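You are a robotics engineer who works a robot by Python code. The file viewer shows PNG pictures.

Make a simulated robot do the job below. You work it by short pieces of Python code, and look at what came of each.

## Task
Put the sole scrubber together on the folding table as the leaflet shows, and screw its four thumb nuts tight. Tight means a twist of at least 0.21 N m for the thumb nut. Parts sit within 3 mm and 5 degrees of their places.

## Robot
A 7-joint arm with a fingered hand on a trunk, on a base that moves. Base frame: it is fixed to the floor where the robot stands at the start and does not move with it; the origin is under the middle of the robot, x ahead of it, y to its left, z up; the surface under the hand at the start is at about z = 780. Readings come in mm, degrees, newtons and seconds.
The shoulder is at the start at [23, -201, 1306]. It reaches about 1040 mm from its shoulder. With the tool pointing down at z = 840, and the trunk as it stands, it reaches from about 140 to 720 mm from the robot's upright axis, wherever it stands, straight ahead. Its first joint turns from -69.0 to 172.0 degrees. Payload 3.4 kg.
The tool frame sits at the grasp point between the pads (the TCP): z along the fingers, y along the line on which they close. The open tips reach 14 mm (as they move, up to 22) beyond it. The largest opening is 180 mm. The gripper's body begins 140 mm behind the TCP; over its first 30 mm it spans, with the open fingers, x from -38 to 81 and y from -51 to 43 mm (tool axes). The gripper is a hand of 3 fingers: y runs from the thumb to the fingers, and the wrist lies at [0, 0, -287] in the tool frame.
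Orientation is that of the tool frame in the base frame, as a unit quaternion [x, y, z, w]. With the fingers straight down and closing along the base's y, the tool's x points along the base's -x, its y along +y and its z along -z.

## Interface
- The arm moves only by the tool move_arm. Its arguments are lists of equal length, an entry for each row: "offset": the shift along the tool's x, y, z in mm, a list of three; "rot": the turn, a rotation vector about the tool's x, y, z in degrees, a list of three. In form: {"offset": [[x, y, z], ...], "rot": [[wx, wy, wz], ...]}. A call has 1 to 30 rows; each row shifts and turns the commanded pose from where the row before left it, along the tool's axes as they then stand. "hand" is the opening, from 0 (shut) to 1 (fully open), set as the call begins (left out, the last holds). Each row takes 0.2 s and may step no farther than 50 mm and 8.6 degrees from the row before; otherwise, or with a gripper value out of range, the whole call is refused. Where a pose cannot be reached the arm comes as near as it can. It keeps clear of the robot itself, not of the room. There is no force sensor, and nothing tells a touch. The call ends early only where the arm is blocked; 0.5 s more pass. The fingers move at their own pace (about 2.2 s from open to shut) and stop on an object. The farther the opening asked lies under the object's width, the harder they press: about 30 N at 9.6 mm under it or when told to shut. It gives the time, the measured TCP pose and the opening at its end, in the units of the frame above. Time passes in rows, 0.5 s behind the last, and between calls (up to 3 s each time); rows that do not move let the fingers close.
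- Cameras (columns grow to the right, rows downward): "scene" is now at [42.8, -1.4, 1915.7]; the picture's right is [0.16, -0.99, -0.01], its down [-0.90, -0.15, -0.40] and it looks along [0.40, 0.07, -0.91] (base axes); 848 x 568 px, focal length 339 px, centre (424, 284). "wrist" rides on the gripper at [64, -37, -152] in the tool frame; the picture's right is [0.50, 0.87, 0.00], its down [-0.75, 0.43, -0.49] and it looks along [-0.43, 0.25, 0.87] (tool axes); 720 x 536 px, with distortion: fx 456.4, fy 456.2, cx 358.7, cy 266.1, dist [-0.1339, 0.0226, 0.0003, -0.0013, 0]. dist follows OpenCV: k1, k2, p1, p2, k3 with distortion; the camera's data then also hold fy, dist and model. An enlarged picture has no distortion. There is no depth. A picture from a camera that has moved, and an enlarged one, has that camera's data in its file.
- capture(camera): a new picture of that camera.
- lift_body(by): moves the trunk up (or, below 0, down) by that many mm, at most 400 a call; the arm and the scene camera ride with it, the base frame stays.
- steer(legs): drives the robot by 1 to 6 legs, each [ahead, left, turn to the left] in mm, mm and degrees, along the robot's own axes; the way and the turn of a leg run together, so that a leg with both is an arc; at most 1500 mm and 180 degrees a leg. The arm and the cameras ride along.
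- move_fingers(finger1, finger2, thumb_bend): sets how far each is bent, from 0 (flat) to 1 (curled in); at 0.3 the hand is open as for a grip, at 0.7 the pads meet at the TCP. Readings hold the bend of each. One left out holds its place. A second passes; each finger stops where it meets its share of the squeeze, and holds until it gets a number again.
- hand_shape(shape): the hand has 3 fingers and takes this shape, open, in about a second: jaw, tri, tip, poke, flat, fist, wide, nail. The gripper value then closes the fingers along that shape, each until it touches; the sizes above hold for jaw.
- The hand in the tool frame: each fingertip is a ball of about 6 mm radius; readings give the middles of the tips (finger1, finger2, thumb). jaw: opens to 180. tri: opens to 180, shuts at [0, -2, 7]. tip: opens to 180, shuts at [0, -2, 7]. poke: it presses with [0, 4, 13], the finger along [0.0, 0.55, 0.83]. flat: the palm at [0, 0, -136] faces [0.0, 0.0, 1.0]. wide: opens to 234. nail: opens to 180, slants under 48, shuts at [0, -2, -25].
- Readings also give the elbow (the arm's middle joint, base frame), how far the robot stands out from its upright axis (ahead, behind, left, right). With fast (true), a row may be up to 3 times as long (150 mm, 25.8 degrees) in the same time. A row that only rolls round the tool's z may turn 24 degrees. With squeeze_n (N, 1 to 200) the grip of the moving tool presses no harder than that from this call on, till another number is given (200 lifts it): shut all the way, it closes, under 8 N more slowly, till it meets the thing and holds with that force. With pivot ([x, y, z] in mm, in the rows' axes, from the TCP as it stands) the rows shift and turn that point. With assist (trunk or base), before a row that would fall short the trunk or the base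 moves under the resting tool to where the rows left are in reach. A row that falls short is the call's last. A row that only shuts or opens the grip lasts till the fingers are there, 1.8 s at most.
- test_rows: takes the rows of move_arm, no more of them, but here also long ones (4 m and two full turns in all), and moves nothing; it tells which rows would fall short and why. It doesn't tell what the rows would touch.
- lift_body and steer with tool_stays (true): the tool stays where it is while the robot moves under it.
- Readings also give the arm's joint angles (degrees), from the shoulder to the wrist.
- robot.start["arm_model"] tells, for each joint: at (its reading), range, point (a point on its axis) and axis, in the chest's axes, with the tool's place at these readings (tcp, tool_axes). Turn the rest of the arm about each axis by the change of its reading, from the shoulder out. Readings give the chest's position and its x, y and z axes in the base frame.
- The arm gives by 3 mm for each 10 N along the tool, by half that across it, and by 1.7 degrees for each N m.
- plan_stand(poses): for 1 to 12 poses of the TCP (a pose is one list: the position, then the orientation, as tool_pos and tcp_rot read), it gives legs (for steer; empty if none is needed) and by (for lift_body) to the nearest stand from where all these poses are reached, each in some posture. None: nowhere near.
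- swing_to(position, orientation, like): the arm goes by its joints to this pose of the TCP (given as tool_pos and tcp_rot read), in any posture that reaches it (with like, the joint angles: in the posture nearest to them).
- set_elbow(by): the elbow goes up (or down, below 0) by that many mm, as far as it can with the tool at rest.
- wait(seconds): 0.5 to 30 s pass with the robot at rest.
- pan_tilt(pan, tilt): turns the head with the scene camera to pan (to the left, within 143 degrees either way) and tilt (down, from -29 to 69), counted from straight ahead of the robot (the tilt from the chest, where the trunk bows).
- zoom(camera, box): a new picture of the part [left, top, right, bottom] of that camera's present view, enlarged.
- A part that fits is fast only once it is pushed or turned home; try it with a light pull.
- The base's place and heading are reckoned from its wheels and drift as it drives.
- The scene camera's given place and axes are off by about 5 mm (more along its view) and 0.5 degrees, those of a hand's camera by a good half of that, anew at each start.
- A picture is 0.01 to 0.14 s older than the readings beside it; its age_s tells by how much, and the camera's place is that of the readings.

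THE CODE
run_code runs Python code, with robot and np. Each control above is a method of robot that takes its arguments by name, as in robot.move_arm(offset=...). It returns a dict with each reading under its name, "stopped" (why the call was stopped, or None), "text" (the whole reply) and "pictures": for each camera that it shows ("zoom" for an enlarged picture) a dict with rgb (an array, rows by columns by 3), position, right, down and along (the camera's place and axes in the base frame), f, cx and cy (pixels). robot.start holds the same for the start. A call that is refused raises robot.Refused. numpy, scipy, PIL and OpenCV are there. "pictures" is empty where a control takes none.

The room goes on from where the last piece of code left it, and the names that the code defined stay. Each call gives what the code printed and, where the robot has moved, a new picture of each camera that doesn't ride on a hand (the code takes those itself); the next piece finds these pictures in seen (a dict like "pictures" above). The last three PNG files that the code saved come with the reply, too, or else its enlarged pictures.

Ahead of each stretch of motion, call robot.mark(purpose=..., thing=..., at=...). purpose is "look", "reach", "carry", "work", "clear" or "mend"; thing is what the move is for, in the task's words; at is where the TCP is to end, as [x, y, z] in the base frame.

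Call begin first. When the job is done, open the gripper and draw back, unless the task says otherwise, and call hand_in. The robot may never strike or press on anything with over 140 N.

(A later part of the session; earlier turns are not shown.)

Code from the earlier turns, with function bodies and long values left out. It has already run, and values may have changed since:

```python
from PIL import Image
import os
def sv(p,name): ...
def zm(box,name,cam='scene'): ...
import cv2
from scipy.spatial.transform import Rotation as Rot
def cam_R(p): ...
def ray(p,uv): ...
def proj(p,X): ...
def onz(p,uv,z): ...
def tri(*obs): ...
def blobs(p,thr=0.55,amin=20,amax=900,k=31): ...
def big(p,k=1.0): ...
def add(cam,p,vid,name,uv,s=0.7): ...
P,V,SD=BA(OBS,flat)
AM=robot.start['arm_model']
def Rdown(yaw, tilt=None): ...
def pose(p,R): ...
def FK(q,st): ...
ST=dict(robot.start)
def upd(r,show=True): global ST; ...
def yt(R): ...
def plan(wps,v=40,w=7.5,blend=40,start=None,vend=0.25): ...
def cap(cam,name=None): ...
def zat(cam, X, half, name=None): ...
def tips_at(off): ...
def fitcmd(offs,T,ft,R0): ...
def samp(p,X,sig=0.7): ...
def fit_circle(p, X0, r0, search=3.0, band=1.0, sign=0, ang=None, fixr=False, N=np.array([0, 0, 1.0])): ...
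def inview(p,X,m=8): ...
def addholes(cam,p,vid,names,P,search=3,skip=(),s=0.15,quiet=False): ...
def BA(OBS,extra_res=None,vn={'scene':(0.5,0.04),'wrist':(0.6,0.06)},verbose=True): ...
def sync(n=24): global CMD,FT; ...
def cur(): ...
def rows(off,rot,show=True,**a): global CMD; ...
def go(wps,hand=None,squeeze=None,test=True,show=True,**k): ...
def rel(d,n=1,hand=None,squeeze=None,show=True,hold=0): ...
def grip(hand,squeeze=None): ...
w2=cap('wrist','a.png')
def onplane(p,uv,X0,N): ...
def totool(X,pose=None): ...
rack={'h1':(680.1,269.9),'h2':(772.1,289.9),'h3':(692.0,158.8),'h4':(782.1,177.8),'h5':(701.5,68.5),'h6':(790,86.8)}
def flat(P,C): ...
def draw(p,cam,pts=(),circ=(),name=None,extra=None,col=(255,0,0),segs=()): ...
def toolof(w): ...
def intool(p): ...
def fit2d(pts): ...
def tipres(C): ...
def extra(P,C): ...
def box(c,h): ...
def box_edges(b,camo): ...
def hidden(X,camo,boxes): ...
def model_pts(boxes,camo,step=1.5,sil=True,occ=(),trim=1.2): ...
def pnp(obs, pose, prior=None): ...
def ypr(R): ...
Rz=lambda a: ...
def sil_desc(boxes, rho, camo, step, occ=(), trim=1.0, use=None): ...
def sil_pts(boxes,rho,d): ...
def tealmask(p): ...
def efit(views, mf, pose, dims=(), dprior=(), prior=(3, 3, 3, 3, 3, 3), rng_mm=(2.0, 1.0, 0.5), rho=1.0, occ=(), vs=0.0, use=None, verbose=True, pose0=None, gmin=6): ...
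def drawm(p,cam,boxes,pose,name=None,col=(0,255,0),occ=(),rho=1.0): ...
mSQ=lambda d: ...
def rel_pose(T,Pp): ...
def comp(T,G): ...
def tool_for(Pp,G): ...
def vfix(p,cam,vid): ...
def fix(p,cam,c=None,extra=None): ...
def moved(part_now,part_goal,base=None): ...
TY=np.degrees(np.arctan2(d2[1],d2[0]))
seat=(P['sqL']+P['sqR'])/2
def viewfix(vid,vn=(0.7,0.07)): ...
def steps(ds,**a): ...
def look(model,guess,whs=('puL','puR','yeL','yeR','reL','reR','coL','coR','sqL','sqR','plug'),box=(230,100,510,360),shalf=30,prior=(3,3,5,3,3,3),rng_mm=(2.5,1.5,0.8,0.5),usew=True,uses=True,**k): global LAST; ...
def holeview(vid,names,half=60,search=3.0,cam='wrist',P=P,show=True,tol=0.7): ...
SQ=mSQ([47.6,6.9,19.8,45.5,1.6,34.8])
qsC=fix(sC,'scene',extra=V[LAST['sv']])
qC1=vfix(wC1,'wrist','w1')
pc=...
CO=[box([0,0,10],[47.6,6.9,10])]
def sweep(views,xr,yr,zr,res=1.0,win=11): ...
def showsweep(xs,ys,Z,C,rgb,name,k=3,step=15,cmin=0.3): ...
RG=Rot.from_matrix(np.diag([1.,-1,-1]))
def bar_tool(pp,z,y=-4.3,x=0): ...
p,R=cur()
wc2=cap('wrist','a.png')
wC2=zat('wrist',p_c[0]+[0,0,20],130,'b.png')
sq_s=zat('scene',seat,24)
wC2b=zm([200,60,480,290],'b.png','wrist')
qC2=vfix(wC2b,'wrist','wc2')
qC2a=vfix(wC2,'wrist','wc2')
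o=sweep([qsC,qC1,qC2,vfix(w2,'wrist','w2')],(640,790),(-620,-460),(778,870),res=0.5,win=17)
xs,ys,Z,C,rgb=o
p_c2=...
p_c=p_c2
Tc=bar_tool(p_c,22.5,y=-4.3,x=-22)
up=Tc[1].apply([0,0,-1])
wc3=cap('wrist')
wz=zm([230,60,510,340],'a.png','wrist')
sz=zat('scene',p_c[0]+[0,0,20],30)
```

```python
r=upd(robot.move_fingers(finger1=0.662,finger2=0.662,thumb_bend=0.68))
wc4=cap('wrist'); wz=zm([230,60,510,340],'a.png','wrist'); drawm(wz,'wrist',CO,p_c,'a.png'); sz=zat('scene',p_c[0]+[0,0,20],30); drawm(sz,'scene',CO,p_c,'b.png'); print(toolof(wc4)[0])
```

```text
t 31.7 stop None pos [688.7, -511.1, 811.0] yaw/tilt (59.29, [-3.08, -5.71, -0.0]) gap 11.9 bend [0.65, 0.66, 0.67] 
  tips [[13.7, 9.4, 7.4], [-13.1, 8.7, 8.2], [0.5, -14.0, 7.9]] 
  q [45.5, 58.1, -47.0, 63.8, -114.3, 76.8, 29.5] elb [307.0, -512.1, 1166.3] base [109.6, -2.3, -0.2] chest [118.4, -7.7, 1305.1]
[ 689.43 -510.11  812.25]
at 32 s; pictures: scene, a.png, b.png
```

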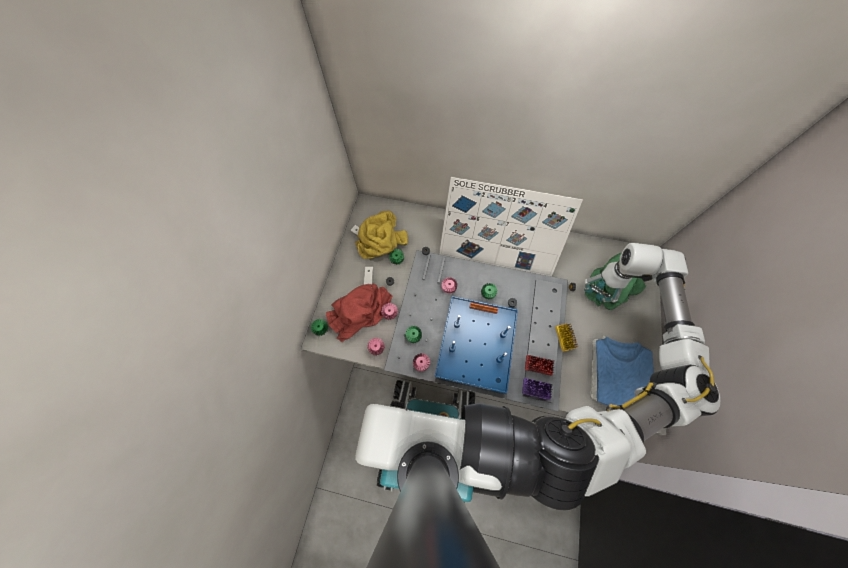

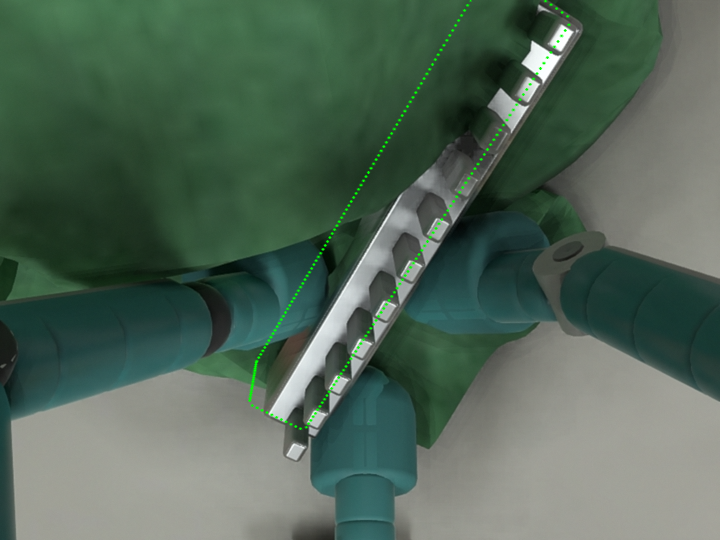

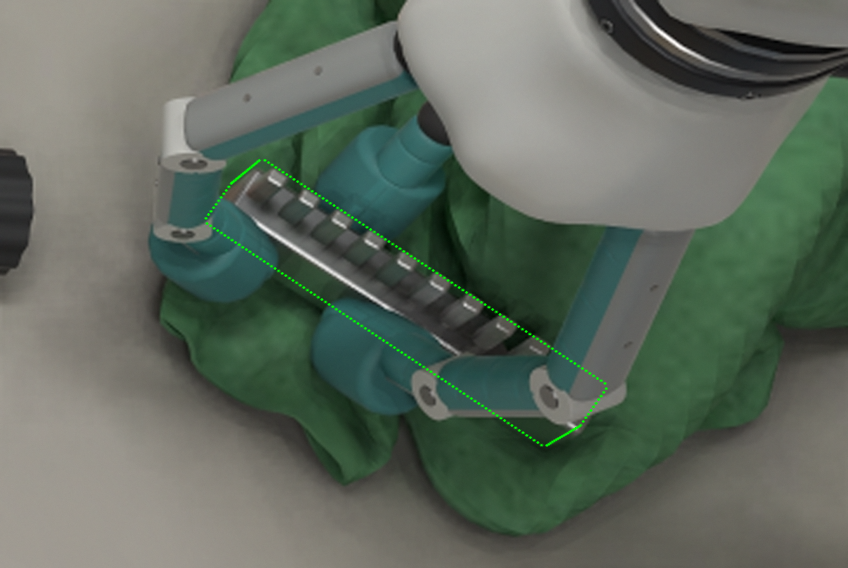

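```python
seatC=(P['coL']+P['coR'])/2
robot.mark(purpose='carry',thing='grey comb',at=(seatC+[-3,22,22]).tolist())
p,R=cur(); ey=R.apply([0,1,0])
go([(p+ey*9+[0,0,16],R),(p+ey*22+[0,0,75],R)],v=18,blend=8,squeeze=15)
wc5=cap('wrist','c.png'); wz=zm([230,60,510,340],'a.png','wrist'); sz=zat('scene',p_c[0]+[0,0,50],50,'b.png')
```

```text
t 33.6 stop None pos [674.6, -500.8, 884.1] yaw/tilt (59.29, [-3.08, -5.71, -0.0]) gap 11.2 bend [0.66, 0.66, 0.67] 
  tips [[13.7, 7.5, 8.3], [-13.4, 7.0, 7.6], [0.2, -14.8, 8.0]] 
  q [47.7, 63.8, -45.6, 74.6, -111.9, 83.9, 34.5] elb [287.7, -540.2, 1193.9] base [109.6, -2.3, -0.2] chest [118.3, -7.9, 1305.1]
  cmd [ 671.54 -500.2   884.96] (59.23, [-3.08, -5.54, -0.0]) meas-cmd [ 3.06 -0.6  -0.86] [-0.01 -0.17  0.06]
at 34 s; pictures: scene, c.png, a.png, b.png
```

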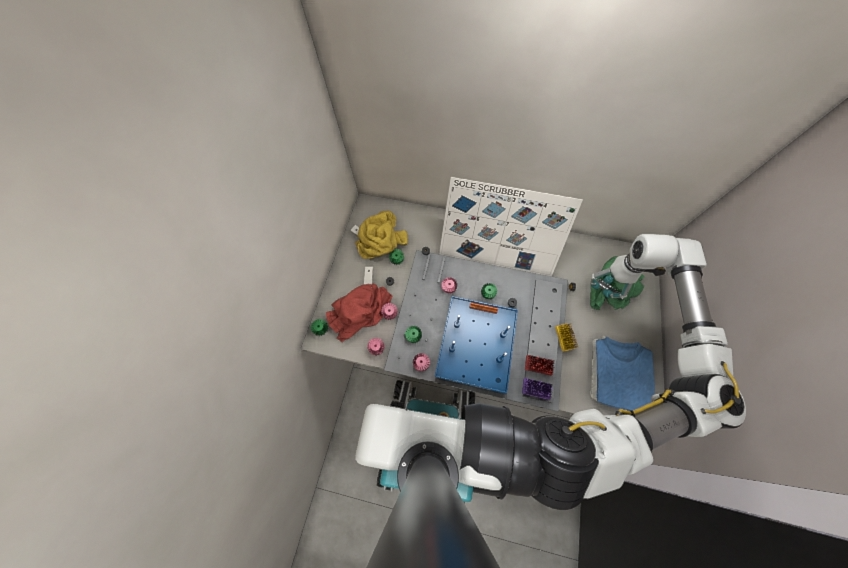

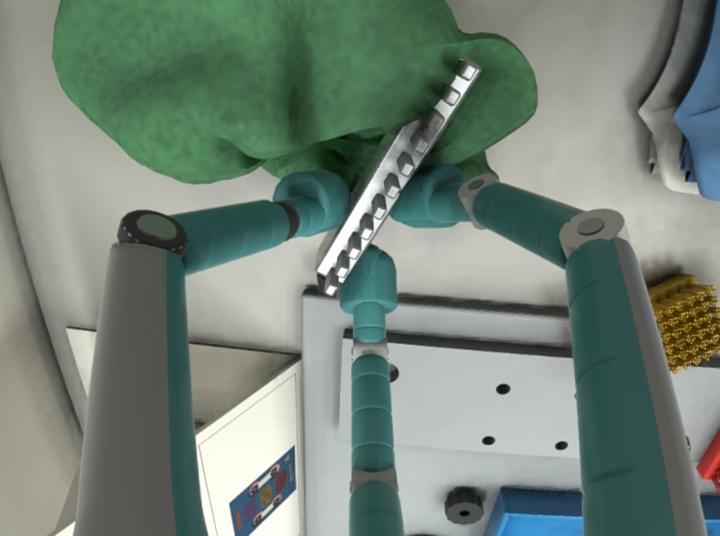

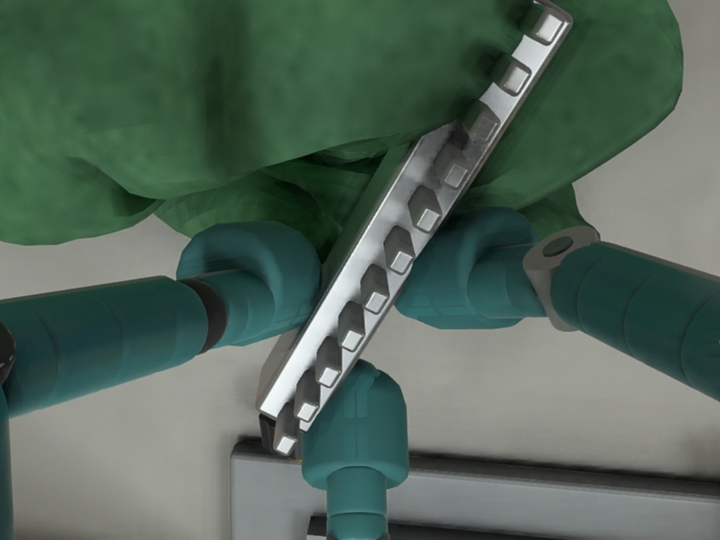

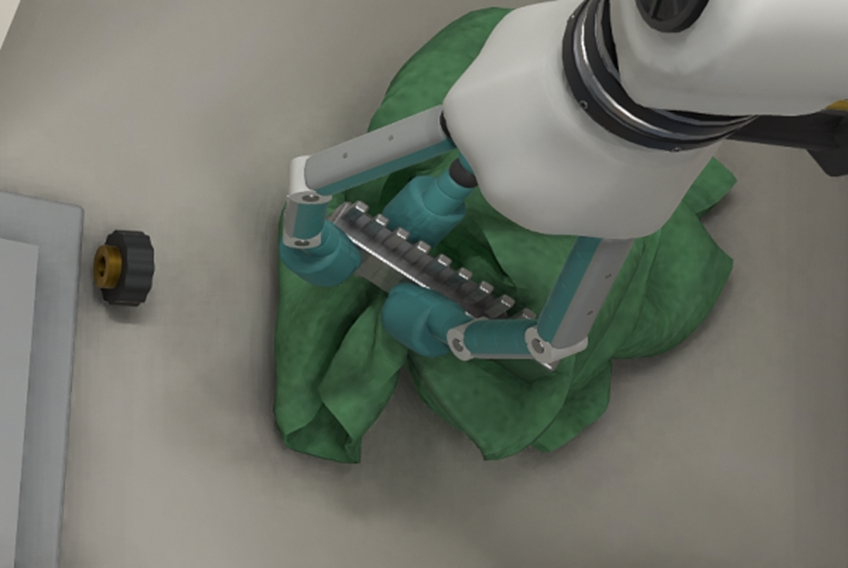

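```python
za=zm([370,20,550,155],'a.png','wrist')
zb=zat('scene',[665,-545,880],22,'b.png')
zc=zat('scene',[720,-590,820],62,'c.png')
```

```text
at 34 s; pictures: a.png, b.png, c.png
```

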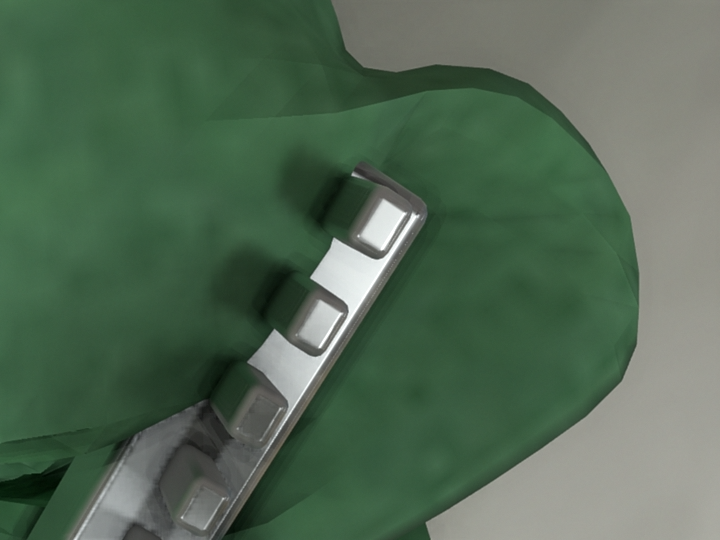

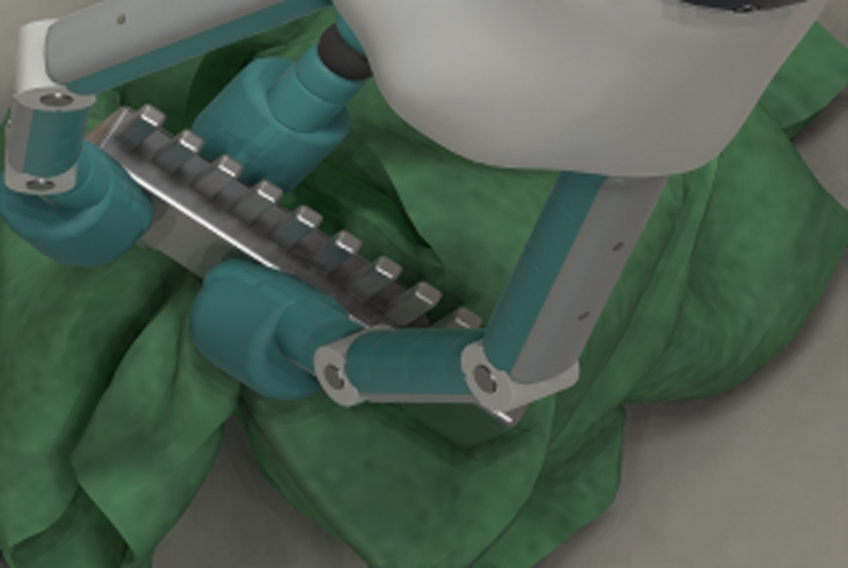

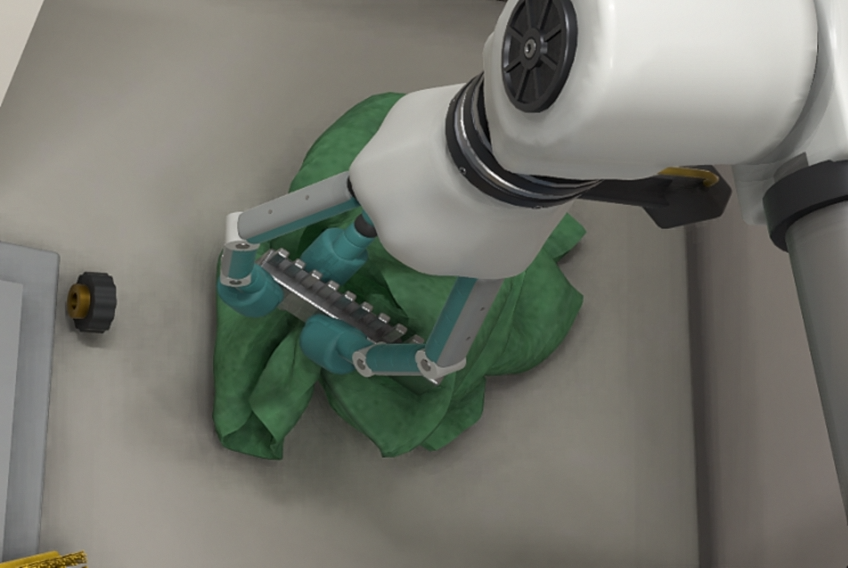

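```python
robot.mark(purpose='mend',thing='grey comb',at=[697,-458,885])
p,R=cur(); R2=R*Rot.from_rotvec(np.radians([0,-28,0])); ex=R2.apply([1,0,0]); print(ex)
p1=p+[0,0,-14]-R.apply([1,0,0])*6; p2=p1-ex*38
go([(p1,R2),(p2,R2)],v=20,w=6,blend=8)
wc5=cap('wrist','a.png'); zc=zat('scene',[720,-570,820],62,'c.png')
```

```text
[-0.41 -0.78 -0.47]
t 36.3 stop None pos [690.4, -464.5, 888.9] yaw/tilt (60.97, [21.68, -19.24, 0.0]) gap 11.1 bend [0.66, 0.66, 0.67] 
  tips [[13.7, 7.5, 8.3], [-13.4, 7.0, 7.6], [0.2, -14.8, 8.0]] 
  q [31.4, 67.8, -35.3, 70.0, -81.8, 65.8, 15.0] elb [242.6, -548.9, 1176.6] base [109.5, -2.3, -0.2] chest [117.8, -8.3, 1305.1]
  cmd [ 690.04 -465.26  888.82] (60.82, [21.29, -19.45, 0.0]) meas-cmd [0.36 0.76 0.08] [0.33 0.14 0.24]
at 37 s; pictures: scene, a.png, c.png
```

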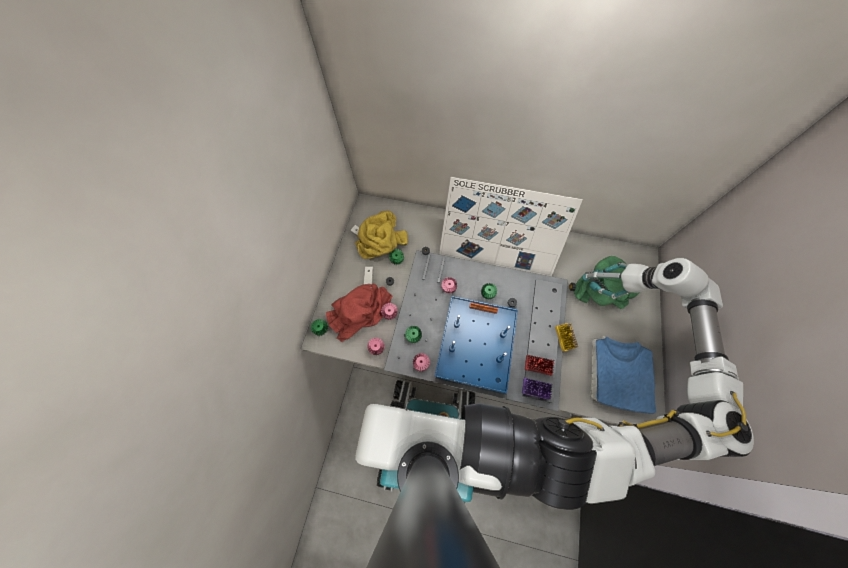

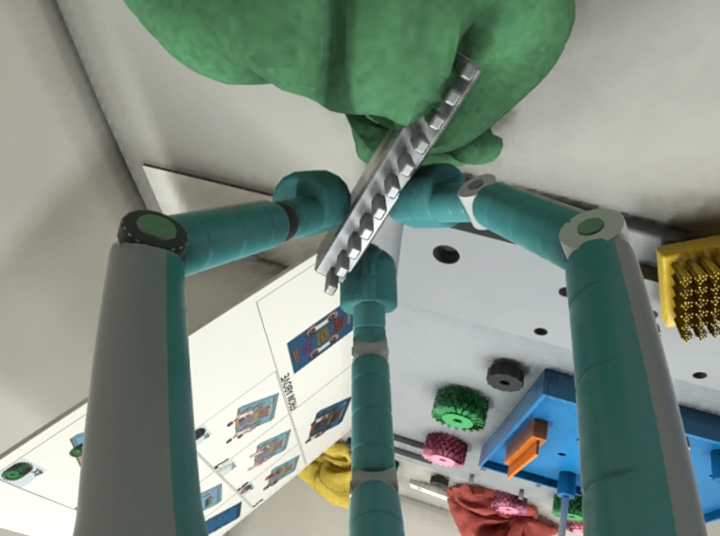

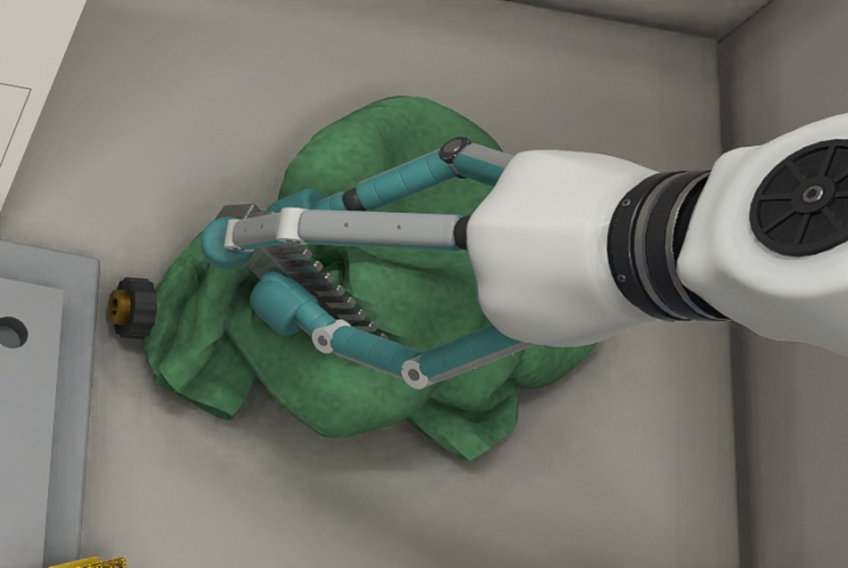

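```python
za=zm([350,30,550,180],'a.png','wrist')
zb=zat('scene',[665,-515,850],26,'b.png')
zc=zm([330,0,560,170],'c.png','wrist')
im=(np.clip((za['rgb']/255.)**0.6,0,1)*255).astype(np.uint8); Image.fromarray(im).save('a.png')
os.remove('c.png')
```

```text
at 37 s; pictures: b.png, a.png
```

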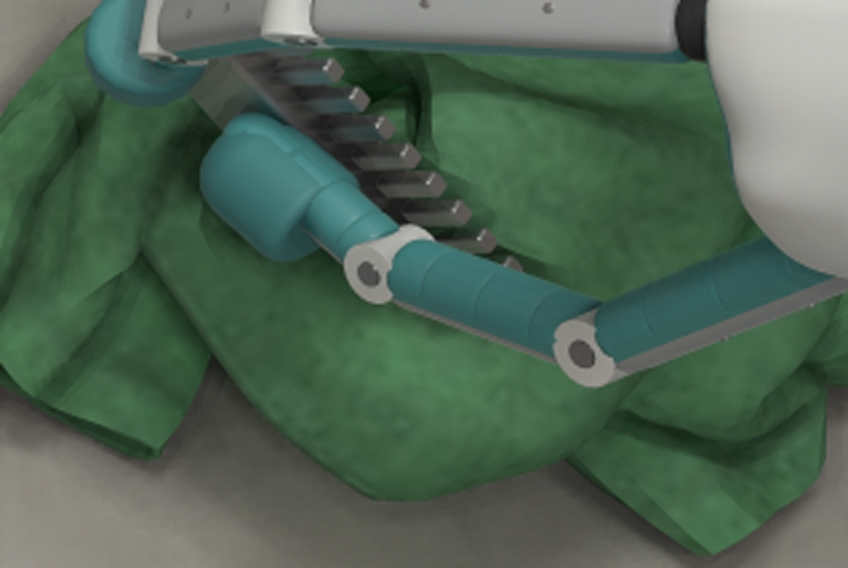

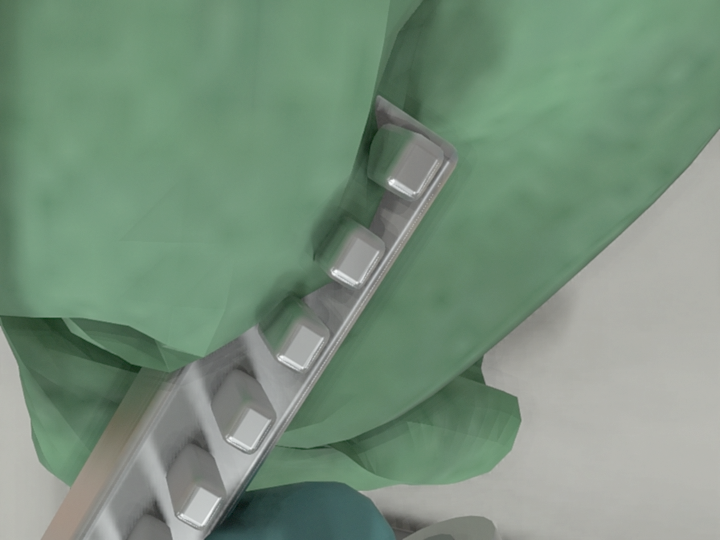

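```python
LO=np.array(AM['range'])[:,0]; HI=np.array(AM['range'])[:,1]
def IK(p,R,q0,st=None,it=60):
    st=st or ST; q=np.array(q0,float)
    for _ in range(it):
        t,Rr,pts=FK(q,st); e=np.r_[np.array(p)-t,np.degrees((R*Rr.inv()).as_rotvec())*4]
        if np.linalg.norm(e)<0.3: break
        J=np.zeros((6,7))
        for i in range(7):
            d=q.copy(); d[i]+=0.1; t2,R2,_=FK(d,st); J[:,i]=np.r_[t2-t,np.degrees((R2*Rr.inv()).as_rotvec())*4]/0.1
        dq=J.T@np.linalg.solve(J@J.T+0.05*np.eye(6),e); q=np.clip(q+dq*min(1,8/abs(dq).max()),LO,HI)
    return q,np.linalg.norm(e)
def armballs(q,st=None):
    st=st or ST; t,R,pts=FK(q,st); B=[]
    # forearm axis end beside the wrist
    q2=np.array(q,float); M=np.eye(3)
    for i in range(4): a=np.array(AM['axis'][i]); M=M@Rot.from_rotvec(a/np.linalg.norm(a)*np.radians(q2[i]-AM['at'][i])).as_matrix()
    a5=np.array(st['chest axes']).T@M@np.array(AM['axis'][4]); fe=pts[4]+a5*241
    for a,b,r,n in((pts[2],pts[3],62,'upper'),(pts[3],pts[3],82,'elbow'),(pts[4],fe,55,'fore'),(fe,pts[5],58,'wrist'),(pts[5],t+R.apply([0,0,-165]),52,'hand')):
        for s in np.linspace(0,1,5): B.append((a+(b-a)*s,r,n))
    B.append((t+R.apply([72,-42,-162]),32,'cam'))
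    return B
def wallclear(B):
    out={}
    for c,r,n in B:
        for w,dist in(('right',c[1]-(-722-0.05*(c[0]-270))),('left',(455-0.04*(c[0]-340))-c[1]),('far',945+0.058*c[1]+15-c[0]),('table',c[2]-780 if c[0]>230 else 999)):
            if w not in out or dist-r<out[w][0]: out[w]=(round(float(dist-r)),n)
    return out
def check(wps,**k):
    off,rot,out=plan(wps,**k); q=np.array(ST['joint angles']); worst={}; t0,R0,_=FK(q,ST); dp=t0-CMD[0]
    for p,R in out:
        q,e=IK(p+dp,R,q)
        for w,v in wallclear(armballs(q)).items():
            if w not in worst or v[0]<worst[w][0]: worst[w]=v
    print('rows',len(out),'q end',q.round(0),'err',round(e,1),'clear',worst,'|',robot.test_rows(offset=off[:30],rot=rot[:30])['text'].split('\n')[0])
print(wallclear(armballs(ST['joint angles'])))
s=cap('scene'); q=fix(s,'scene')
print(onz(q,(661,247),781),onz(q,(666,434),781),onz(q,(358,193),781),onz(q,(303,349),781))
draw(s,'scene',circ=[(c,r) for c,r,n in armballs(ST['joint angles'])],name='a.png');
```

```text
{'right': (59, 'wrist'), 'left': (709, 'upper'), 'far': (243, 'hand'), 'table': (192, 'cam')}
[ 920.44 -769.17  781.  ] [ 253.76 -713.84  781.  ] [994.04 432.5  781.  ] [328.65 462.61 781.  ]
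at 37 s; pictures: a.png
```

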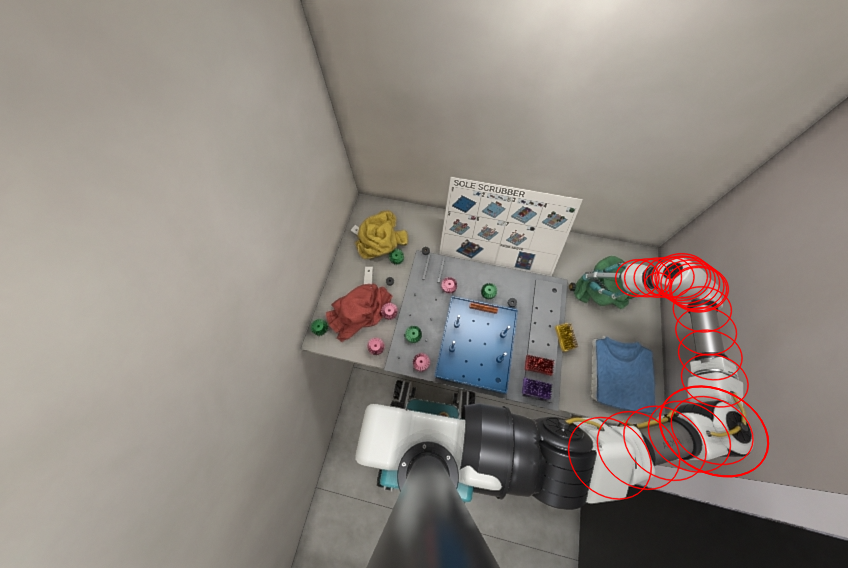

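```python
def wallclear(B):
    out={}
    for c,r,n in B:
        r=r-8
        for w,dist in(('right',c[1]-(-715-0.083*(c[0]-254))),('left',(462-0.045*(c[0]-330))-c[1]),('far',967+0.061*c[1]-c[0]),('table',c[2]-780 if c[0]>230 else 999)):
            if w not in out or dist-r<out[w][0]: out[w]=(round(float(dist-r)),n)
    return out
def gam(p,g=0.7): return (np.clip((p['rgb']/255.)**g,0,1)*255).astype(np.uint8)
za=zm([345,180,460,275],'a.png')
zb=zm([305,265,410,350],'b.png')
Image.fromarray(np.vstack([cv2.resize(w2['rgb'][100:460,0:400],None,fx=1.8,fy=1.8),cv2.resize(wc2['rgb'][330:536,40:440],None,fx=1.8,fy=1.8)])).save('c.png')
```

```text
at 37 s; pictures: a.png, b.png, c.png
```

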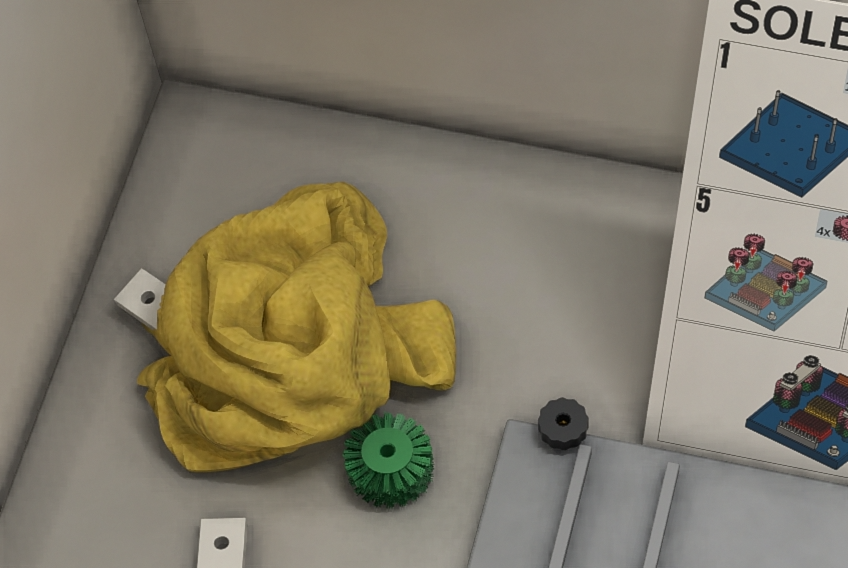

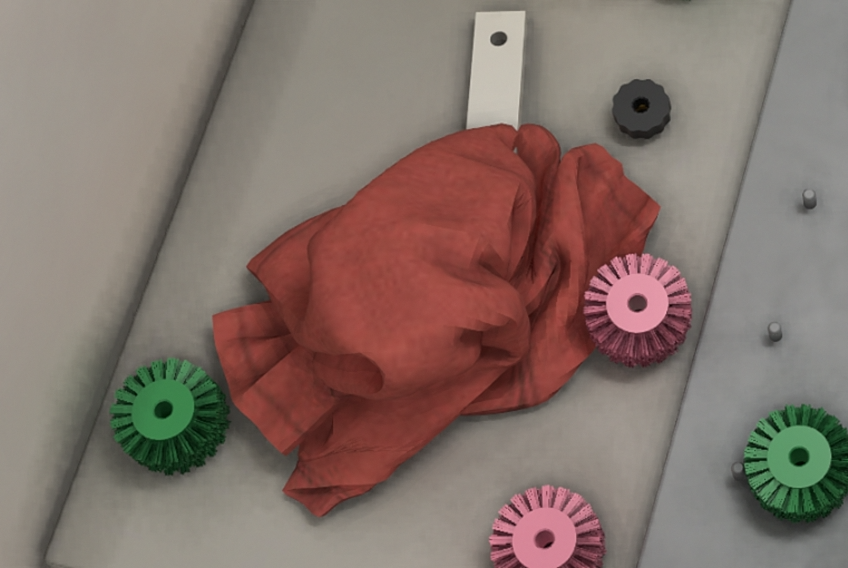

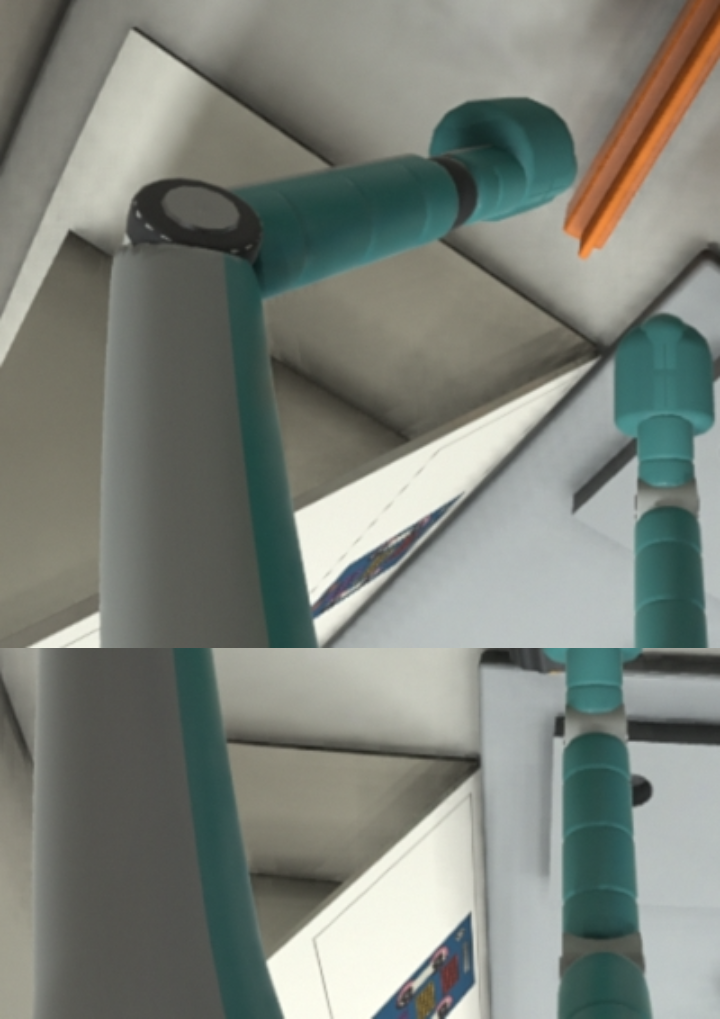

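```python
p,R=cur(); R2=Rz(-14)*R*Rot.from_rotvec(np.radians([0,-17,0])); print(R2.apply([1,0,0]),yt(R2))
wp=[(np.array([700,-480,1010.]),R2)]
check(wp,v=22)
```

```text
[-0.44 -0.56 -0.71] (47.86, [28.64, -35.4, 0.0])
rows 8 q end [ 15.  80. -23.  79. -58.  53.  18.] err 0.2 clear {'right': (35, 'wrist'), 'left': (725, 'upper'), 'far': (259, 'hand'), 'table': (207, 'cam')} | every row is in reach
at 37 s; pictures: scene
```

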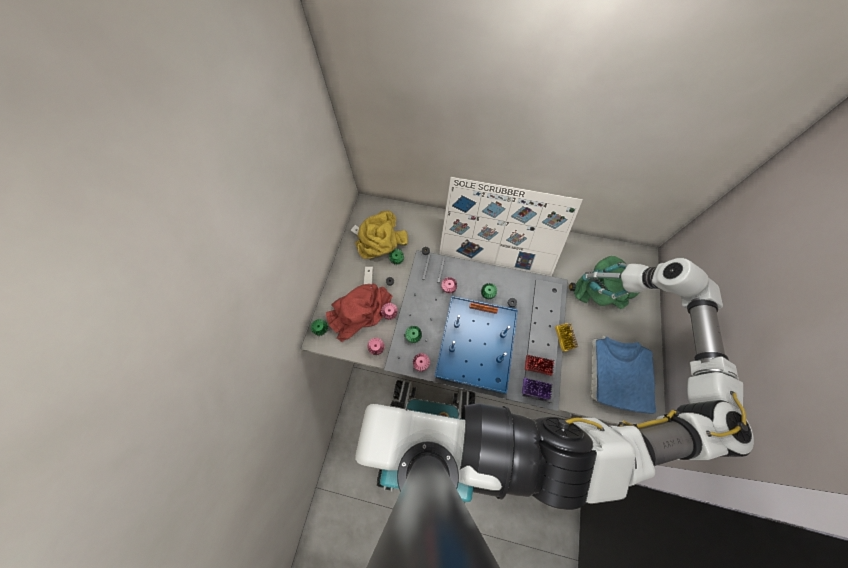

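```python
robot.mark(purpose='mend',thing='grey comb',at=[700,-472,1010])
go([(np.array([700,-472,1010.]),R2)],v=22)
wc5=cap('wrist','a.png'); zc=zat('scene',[720,-570,850],66,'c.png')
```

```text
t 39.1 stop None pos [699.4, -471.9, 1010.0] yaw/tilt (47.74, [28.82, -35.49, 0.0]) gap 11.2 bend [0.66, 0.66, 0.67] 
  tips [[13.7, 7.5, 8.3], [-13.4, 7.0, 7.6], [0.2, -14.8, 8.0]] 
  q [14.6, 80.6, -23.0, 81.0, -58.2, 51.2, 19.2] elb [181.9, -578.0, 1240.3] base [109.6, -2.3, -0.2] chest [118.5, -8.5, 1305.2]
  cmd [ 700. -472. 1010.] (47.86, [28.64, -35.4, 0.0]) meas-cmd [-0.6  0.1  0. ] [ 0.25 -0.03 -0.05]
at 40 s; pictures: scene, a.png, c.png
```

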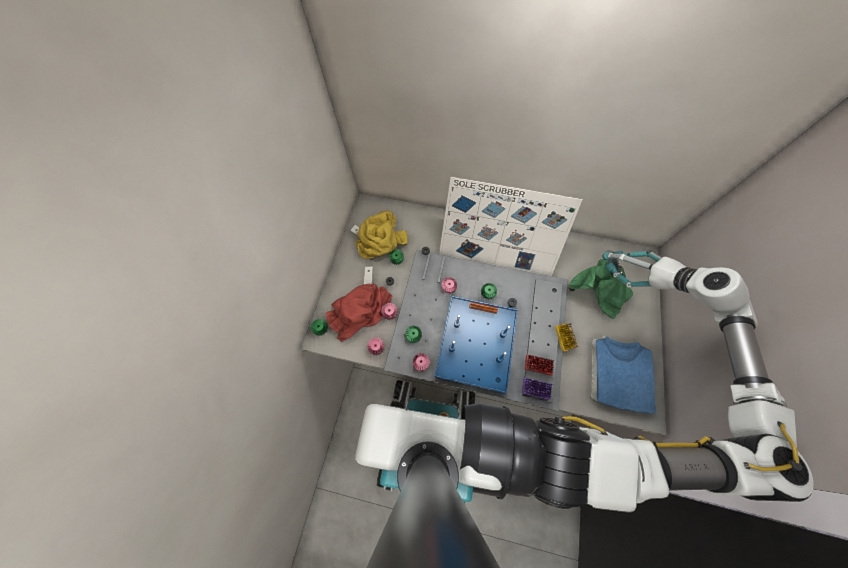

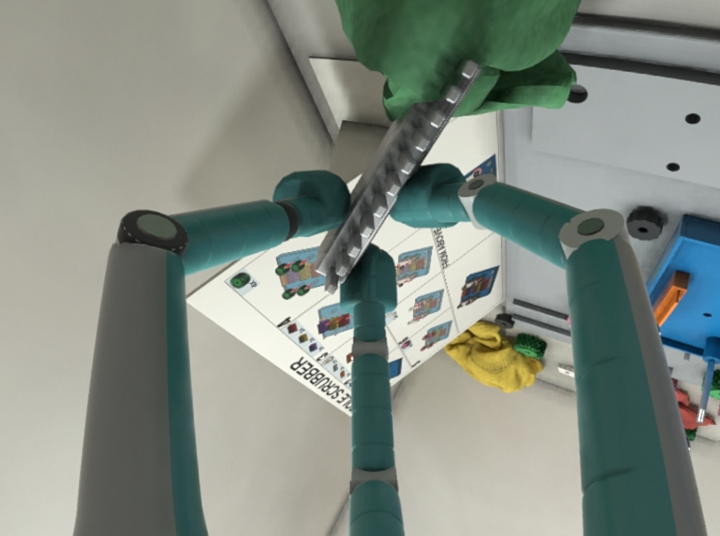

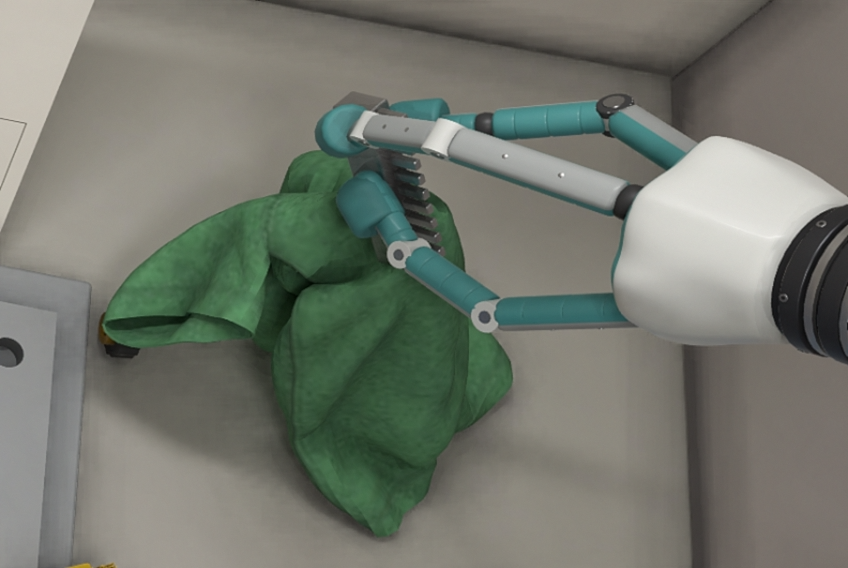

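```python
za=zm([350,0,590,180],'b.png','wrist')
p,R=cur(); R2=Rz(-8)*R*Rot.from_rotvec(np.radians([0,-12,0])); print(R2.apply([1,0,0]),yt(R2))
wp=[(np.array([715,-478,1075.]),R2)]
check(wp,v=22)
```

```text
[-0.38 -0.4  -0.84] (40.68, [31.4, -48.07, 0.0])
rows 6 q end [-17.  83.   6.  86. -43.  40.  15.] err 0.2 clear {'right': (42, 'wrist'), 'left': (732, 'upper'), 'far': (284, 'hand'), 'table': (280, 'cam')} | every row is in reach
at 40 s; pictures: scene, b.png
```

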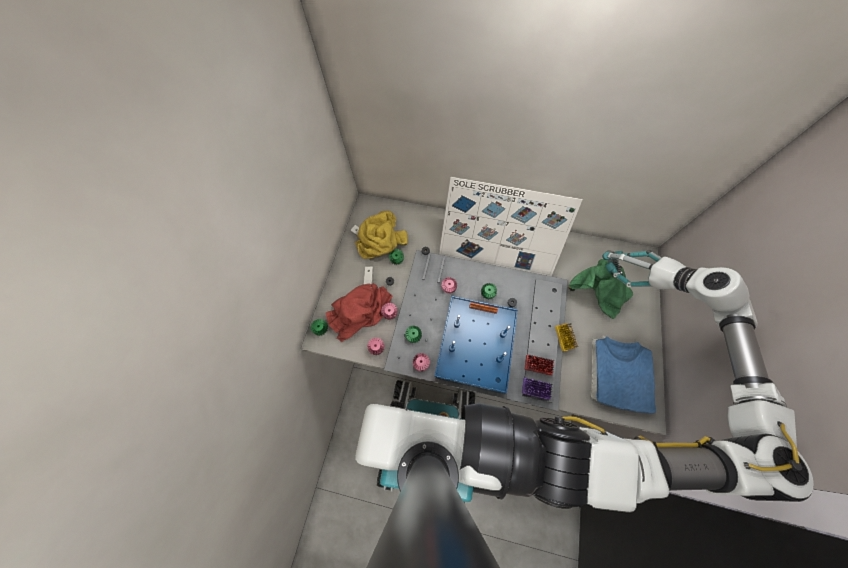

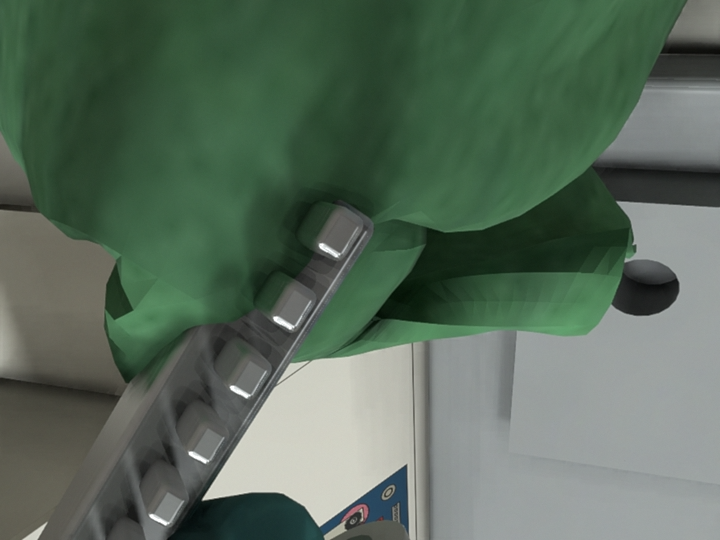

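```python
robot.mark(purpose='mend',thing='grey comb',at=[715,-478,1075])
go(wp,v=20)
wc5=cap('wrist','a.png'); zc=zat('scene',[700,-550,880],66,'c.png')
```

```text
t 41.7 stop None pos [714.7, -478.4, 1073.0] yaw/tilt (40.67, [31.6, -47.8, 0.0]) gap 11.2 bend [0.66, 0.66, 0.67] 
  tips [[13.7, 7.5, 8.3], [-13.4, 7.0, 7.6], [0.2, -14.8, 8.0]] 
  q [-14.1, 82.6, 4.6, 86.0, -45.1, 41.3, 16.1] elb [154.9, -582.7, 1253.4] base [109.5, -2.3, -0.2] chest [117.8, -8.8, 1305.5]
  cmd [ 715. -478. 1075.] (40.68, [31.4, -48.07, 0.0]) meas-cmd [-0.3 -0.4 -2. ] [0.17 0.24 0.14]
at 43 s; pictures: scene, a.png, c.png
```

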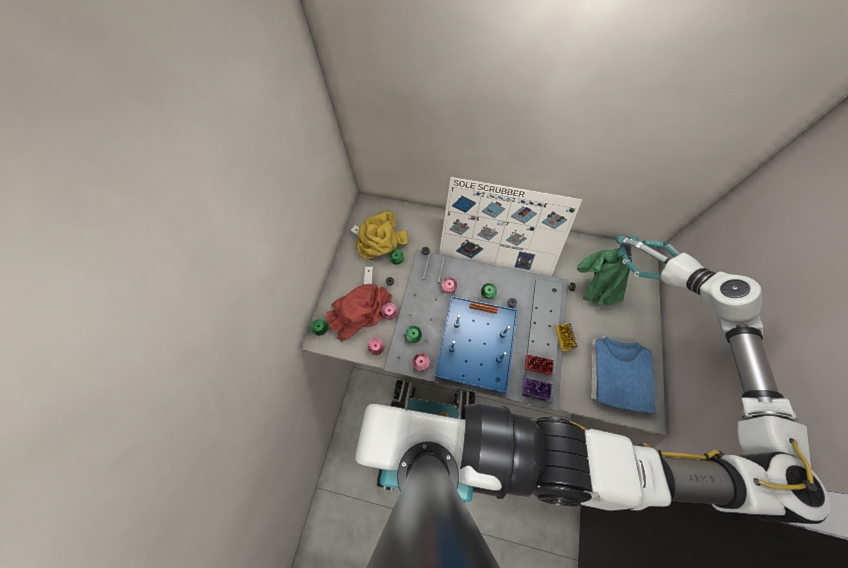

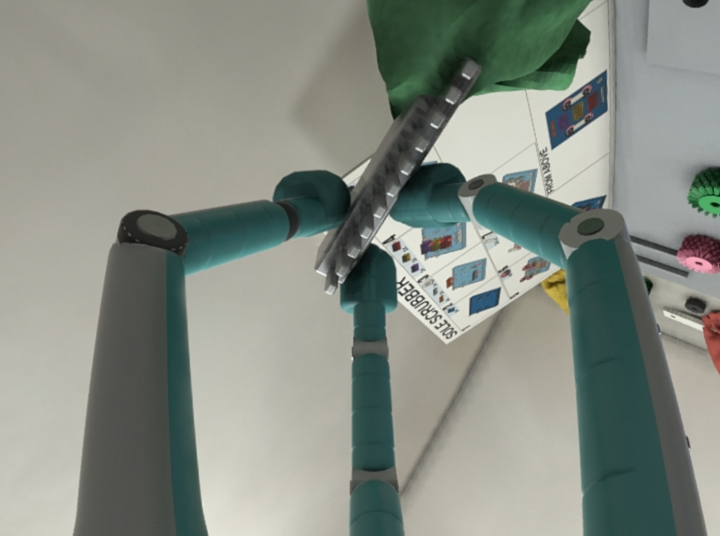

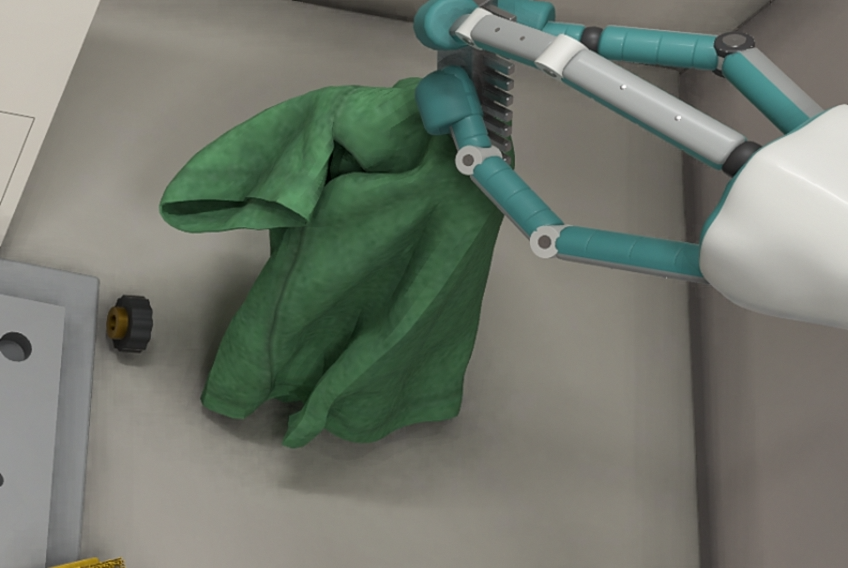

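```python
za=zm([390,20,530,125],'a.png','wrist'); Image.fromarray(gam(za,0.6)).save('a.png')
zb=zat('scene',CMD[0]+CMD[1].apply([50,-5,15]),20,'b.png'); Image.fromarray(gam(zb,0.7)).save('b.png')
print(CMD[1].as_matrix())
```

```text
[[-0.38 -0.6   0.71]
 [-0.4   0.79  0.46]
 [-0.84 -0.11 -0.54]]
at 43 s; pictures: a.png, b.png
```

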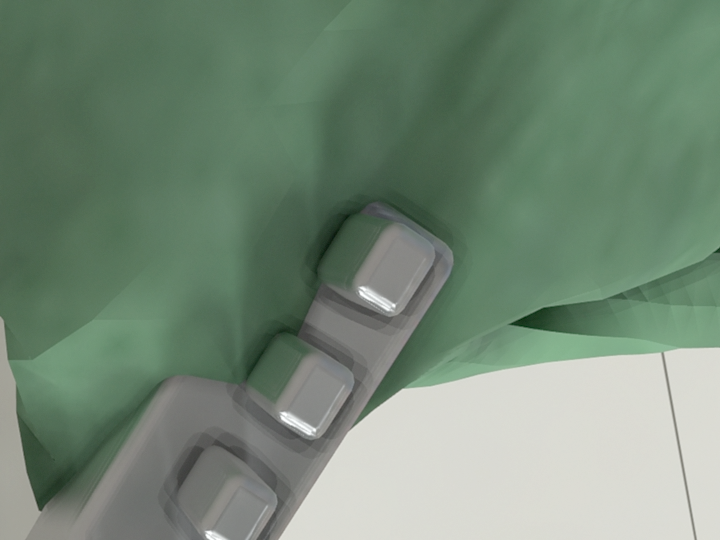

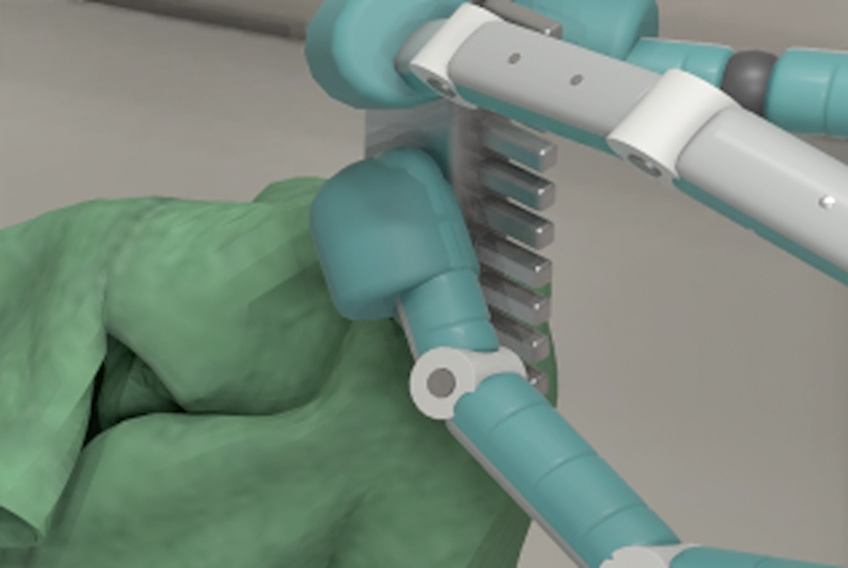

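```python
p,R=cur(); R2=Rz(-25)*R*Rot.from_rotvec(np.radians([0,0,58])); print(R2.as_matrix())
wp=[(np.array([745,-562,1058.]),R2)]
check(wp,v=22)
print(wp[0][0]+R2.apply([62,0,5]))
```

```text
[[-0.45  0.32  0.83]
 [ 0.71  0.69  0.12]
 [-0.54  0.65 -0.54]]
rows 13 q end [-42.  87.  26.  87. -58.  20. 102.] err 0.3 clear {'right': (40, 'wrist'), 'left': (733, 'upper'), 'far': (282, 'hand'), 'table': (271, 'cam')} | every row is in reach
[ 721.35 -517.08 1022.06]
at 43 s; pictures: scene
```

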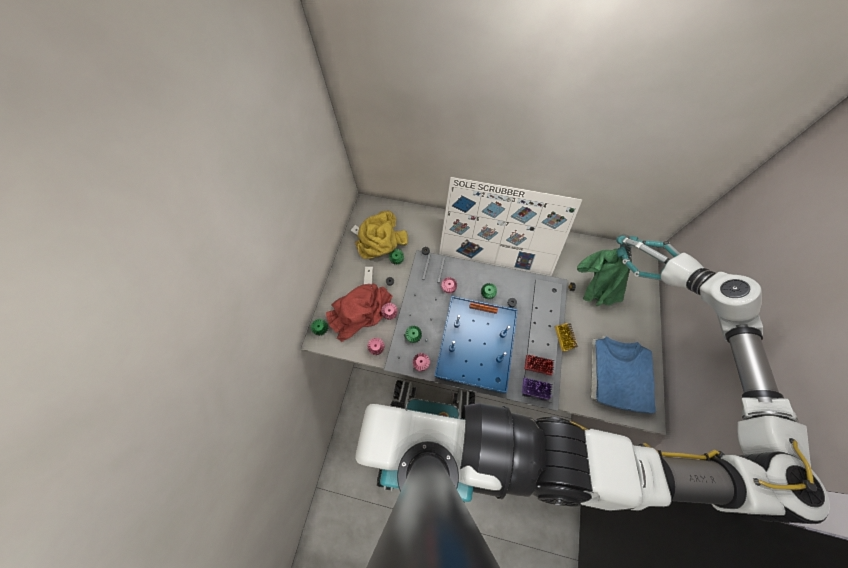

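```python
robot.mark(purpose='mend',thing='grey comb',at=[745,-562,1058])
go(wp,v=22)
wc5=cap('wrist','a.png'); zc=zat('scene',[700,-550,880],66,'c.png')
```

```text
t 47.1 stop None pos [744.2, -562.8, 1058.0] yaw/tilt (-42.03, [8.5, -56.5, 0.0]) gap 10.2 bend [0.66, 0.66, 0.67] 
  tips [[14.8, 6.2, 7.8], [-12.1, 8.4, 8.3], [0.2, -14.8, 8.0]] 
  q [-40.7, 86.9, 25.6, 87.0, -59.3, 20.5, 102.4] elb [152.9, -585.9, 1281.4] base [109.6, -2.3, -0.2] chest [117.7, -8.9, 1305.5]
  cmd [ 745. -562. 1058.] (-42.32, [8.14, -56.83, 0.0]) meas-cmd [-0.8 -0.8  0. ] [0.05 0.29 0.34]
at 48 s; pictures: scene, a.png, c.png
```

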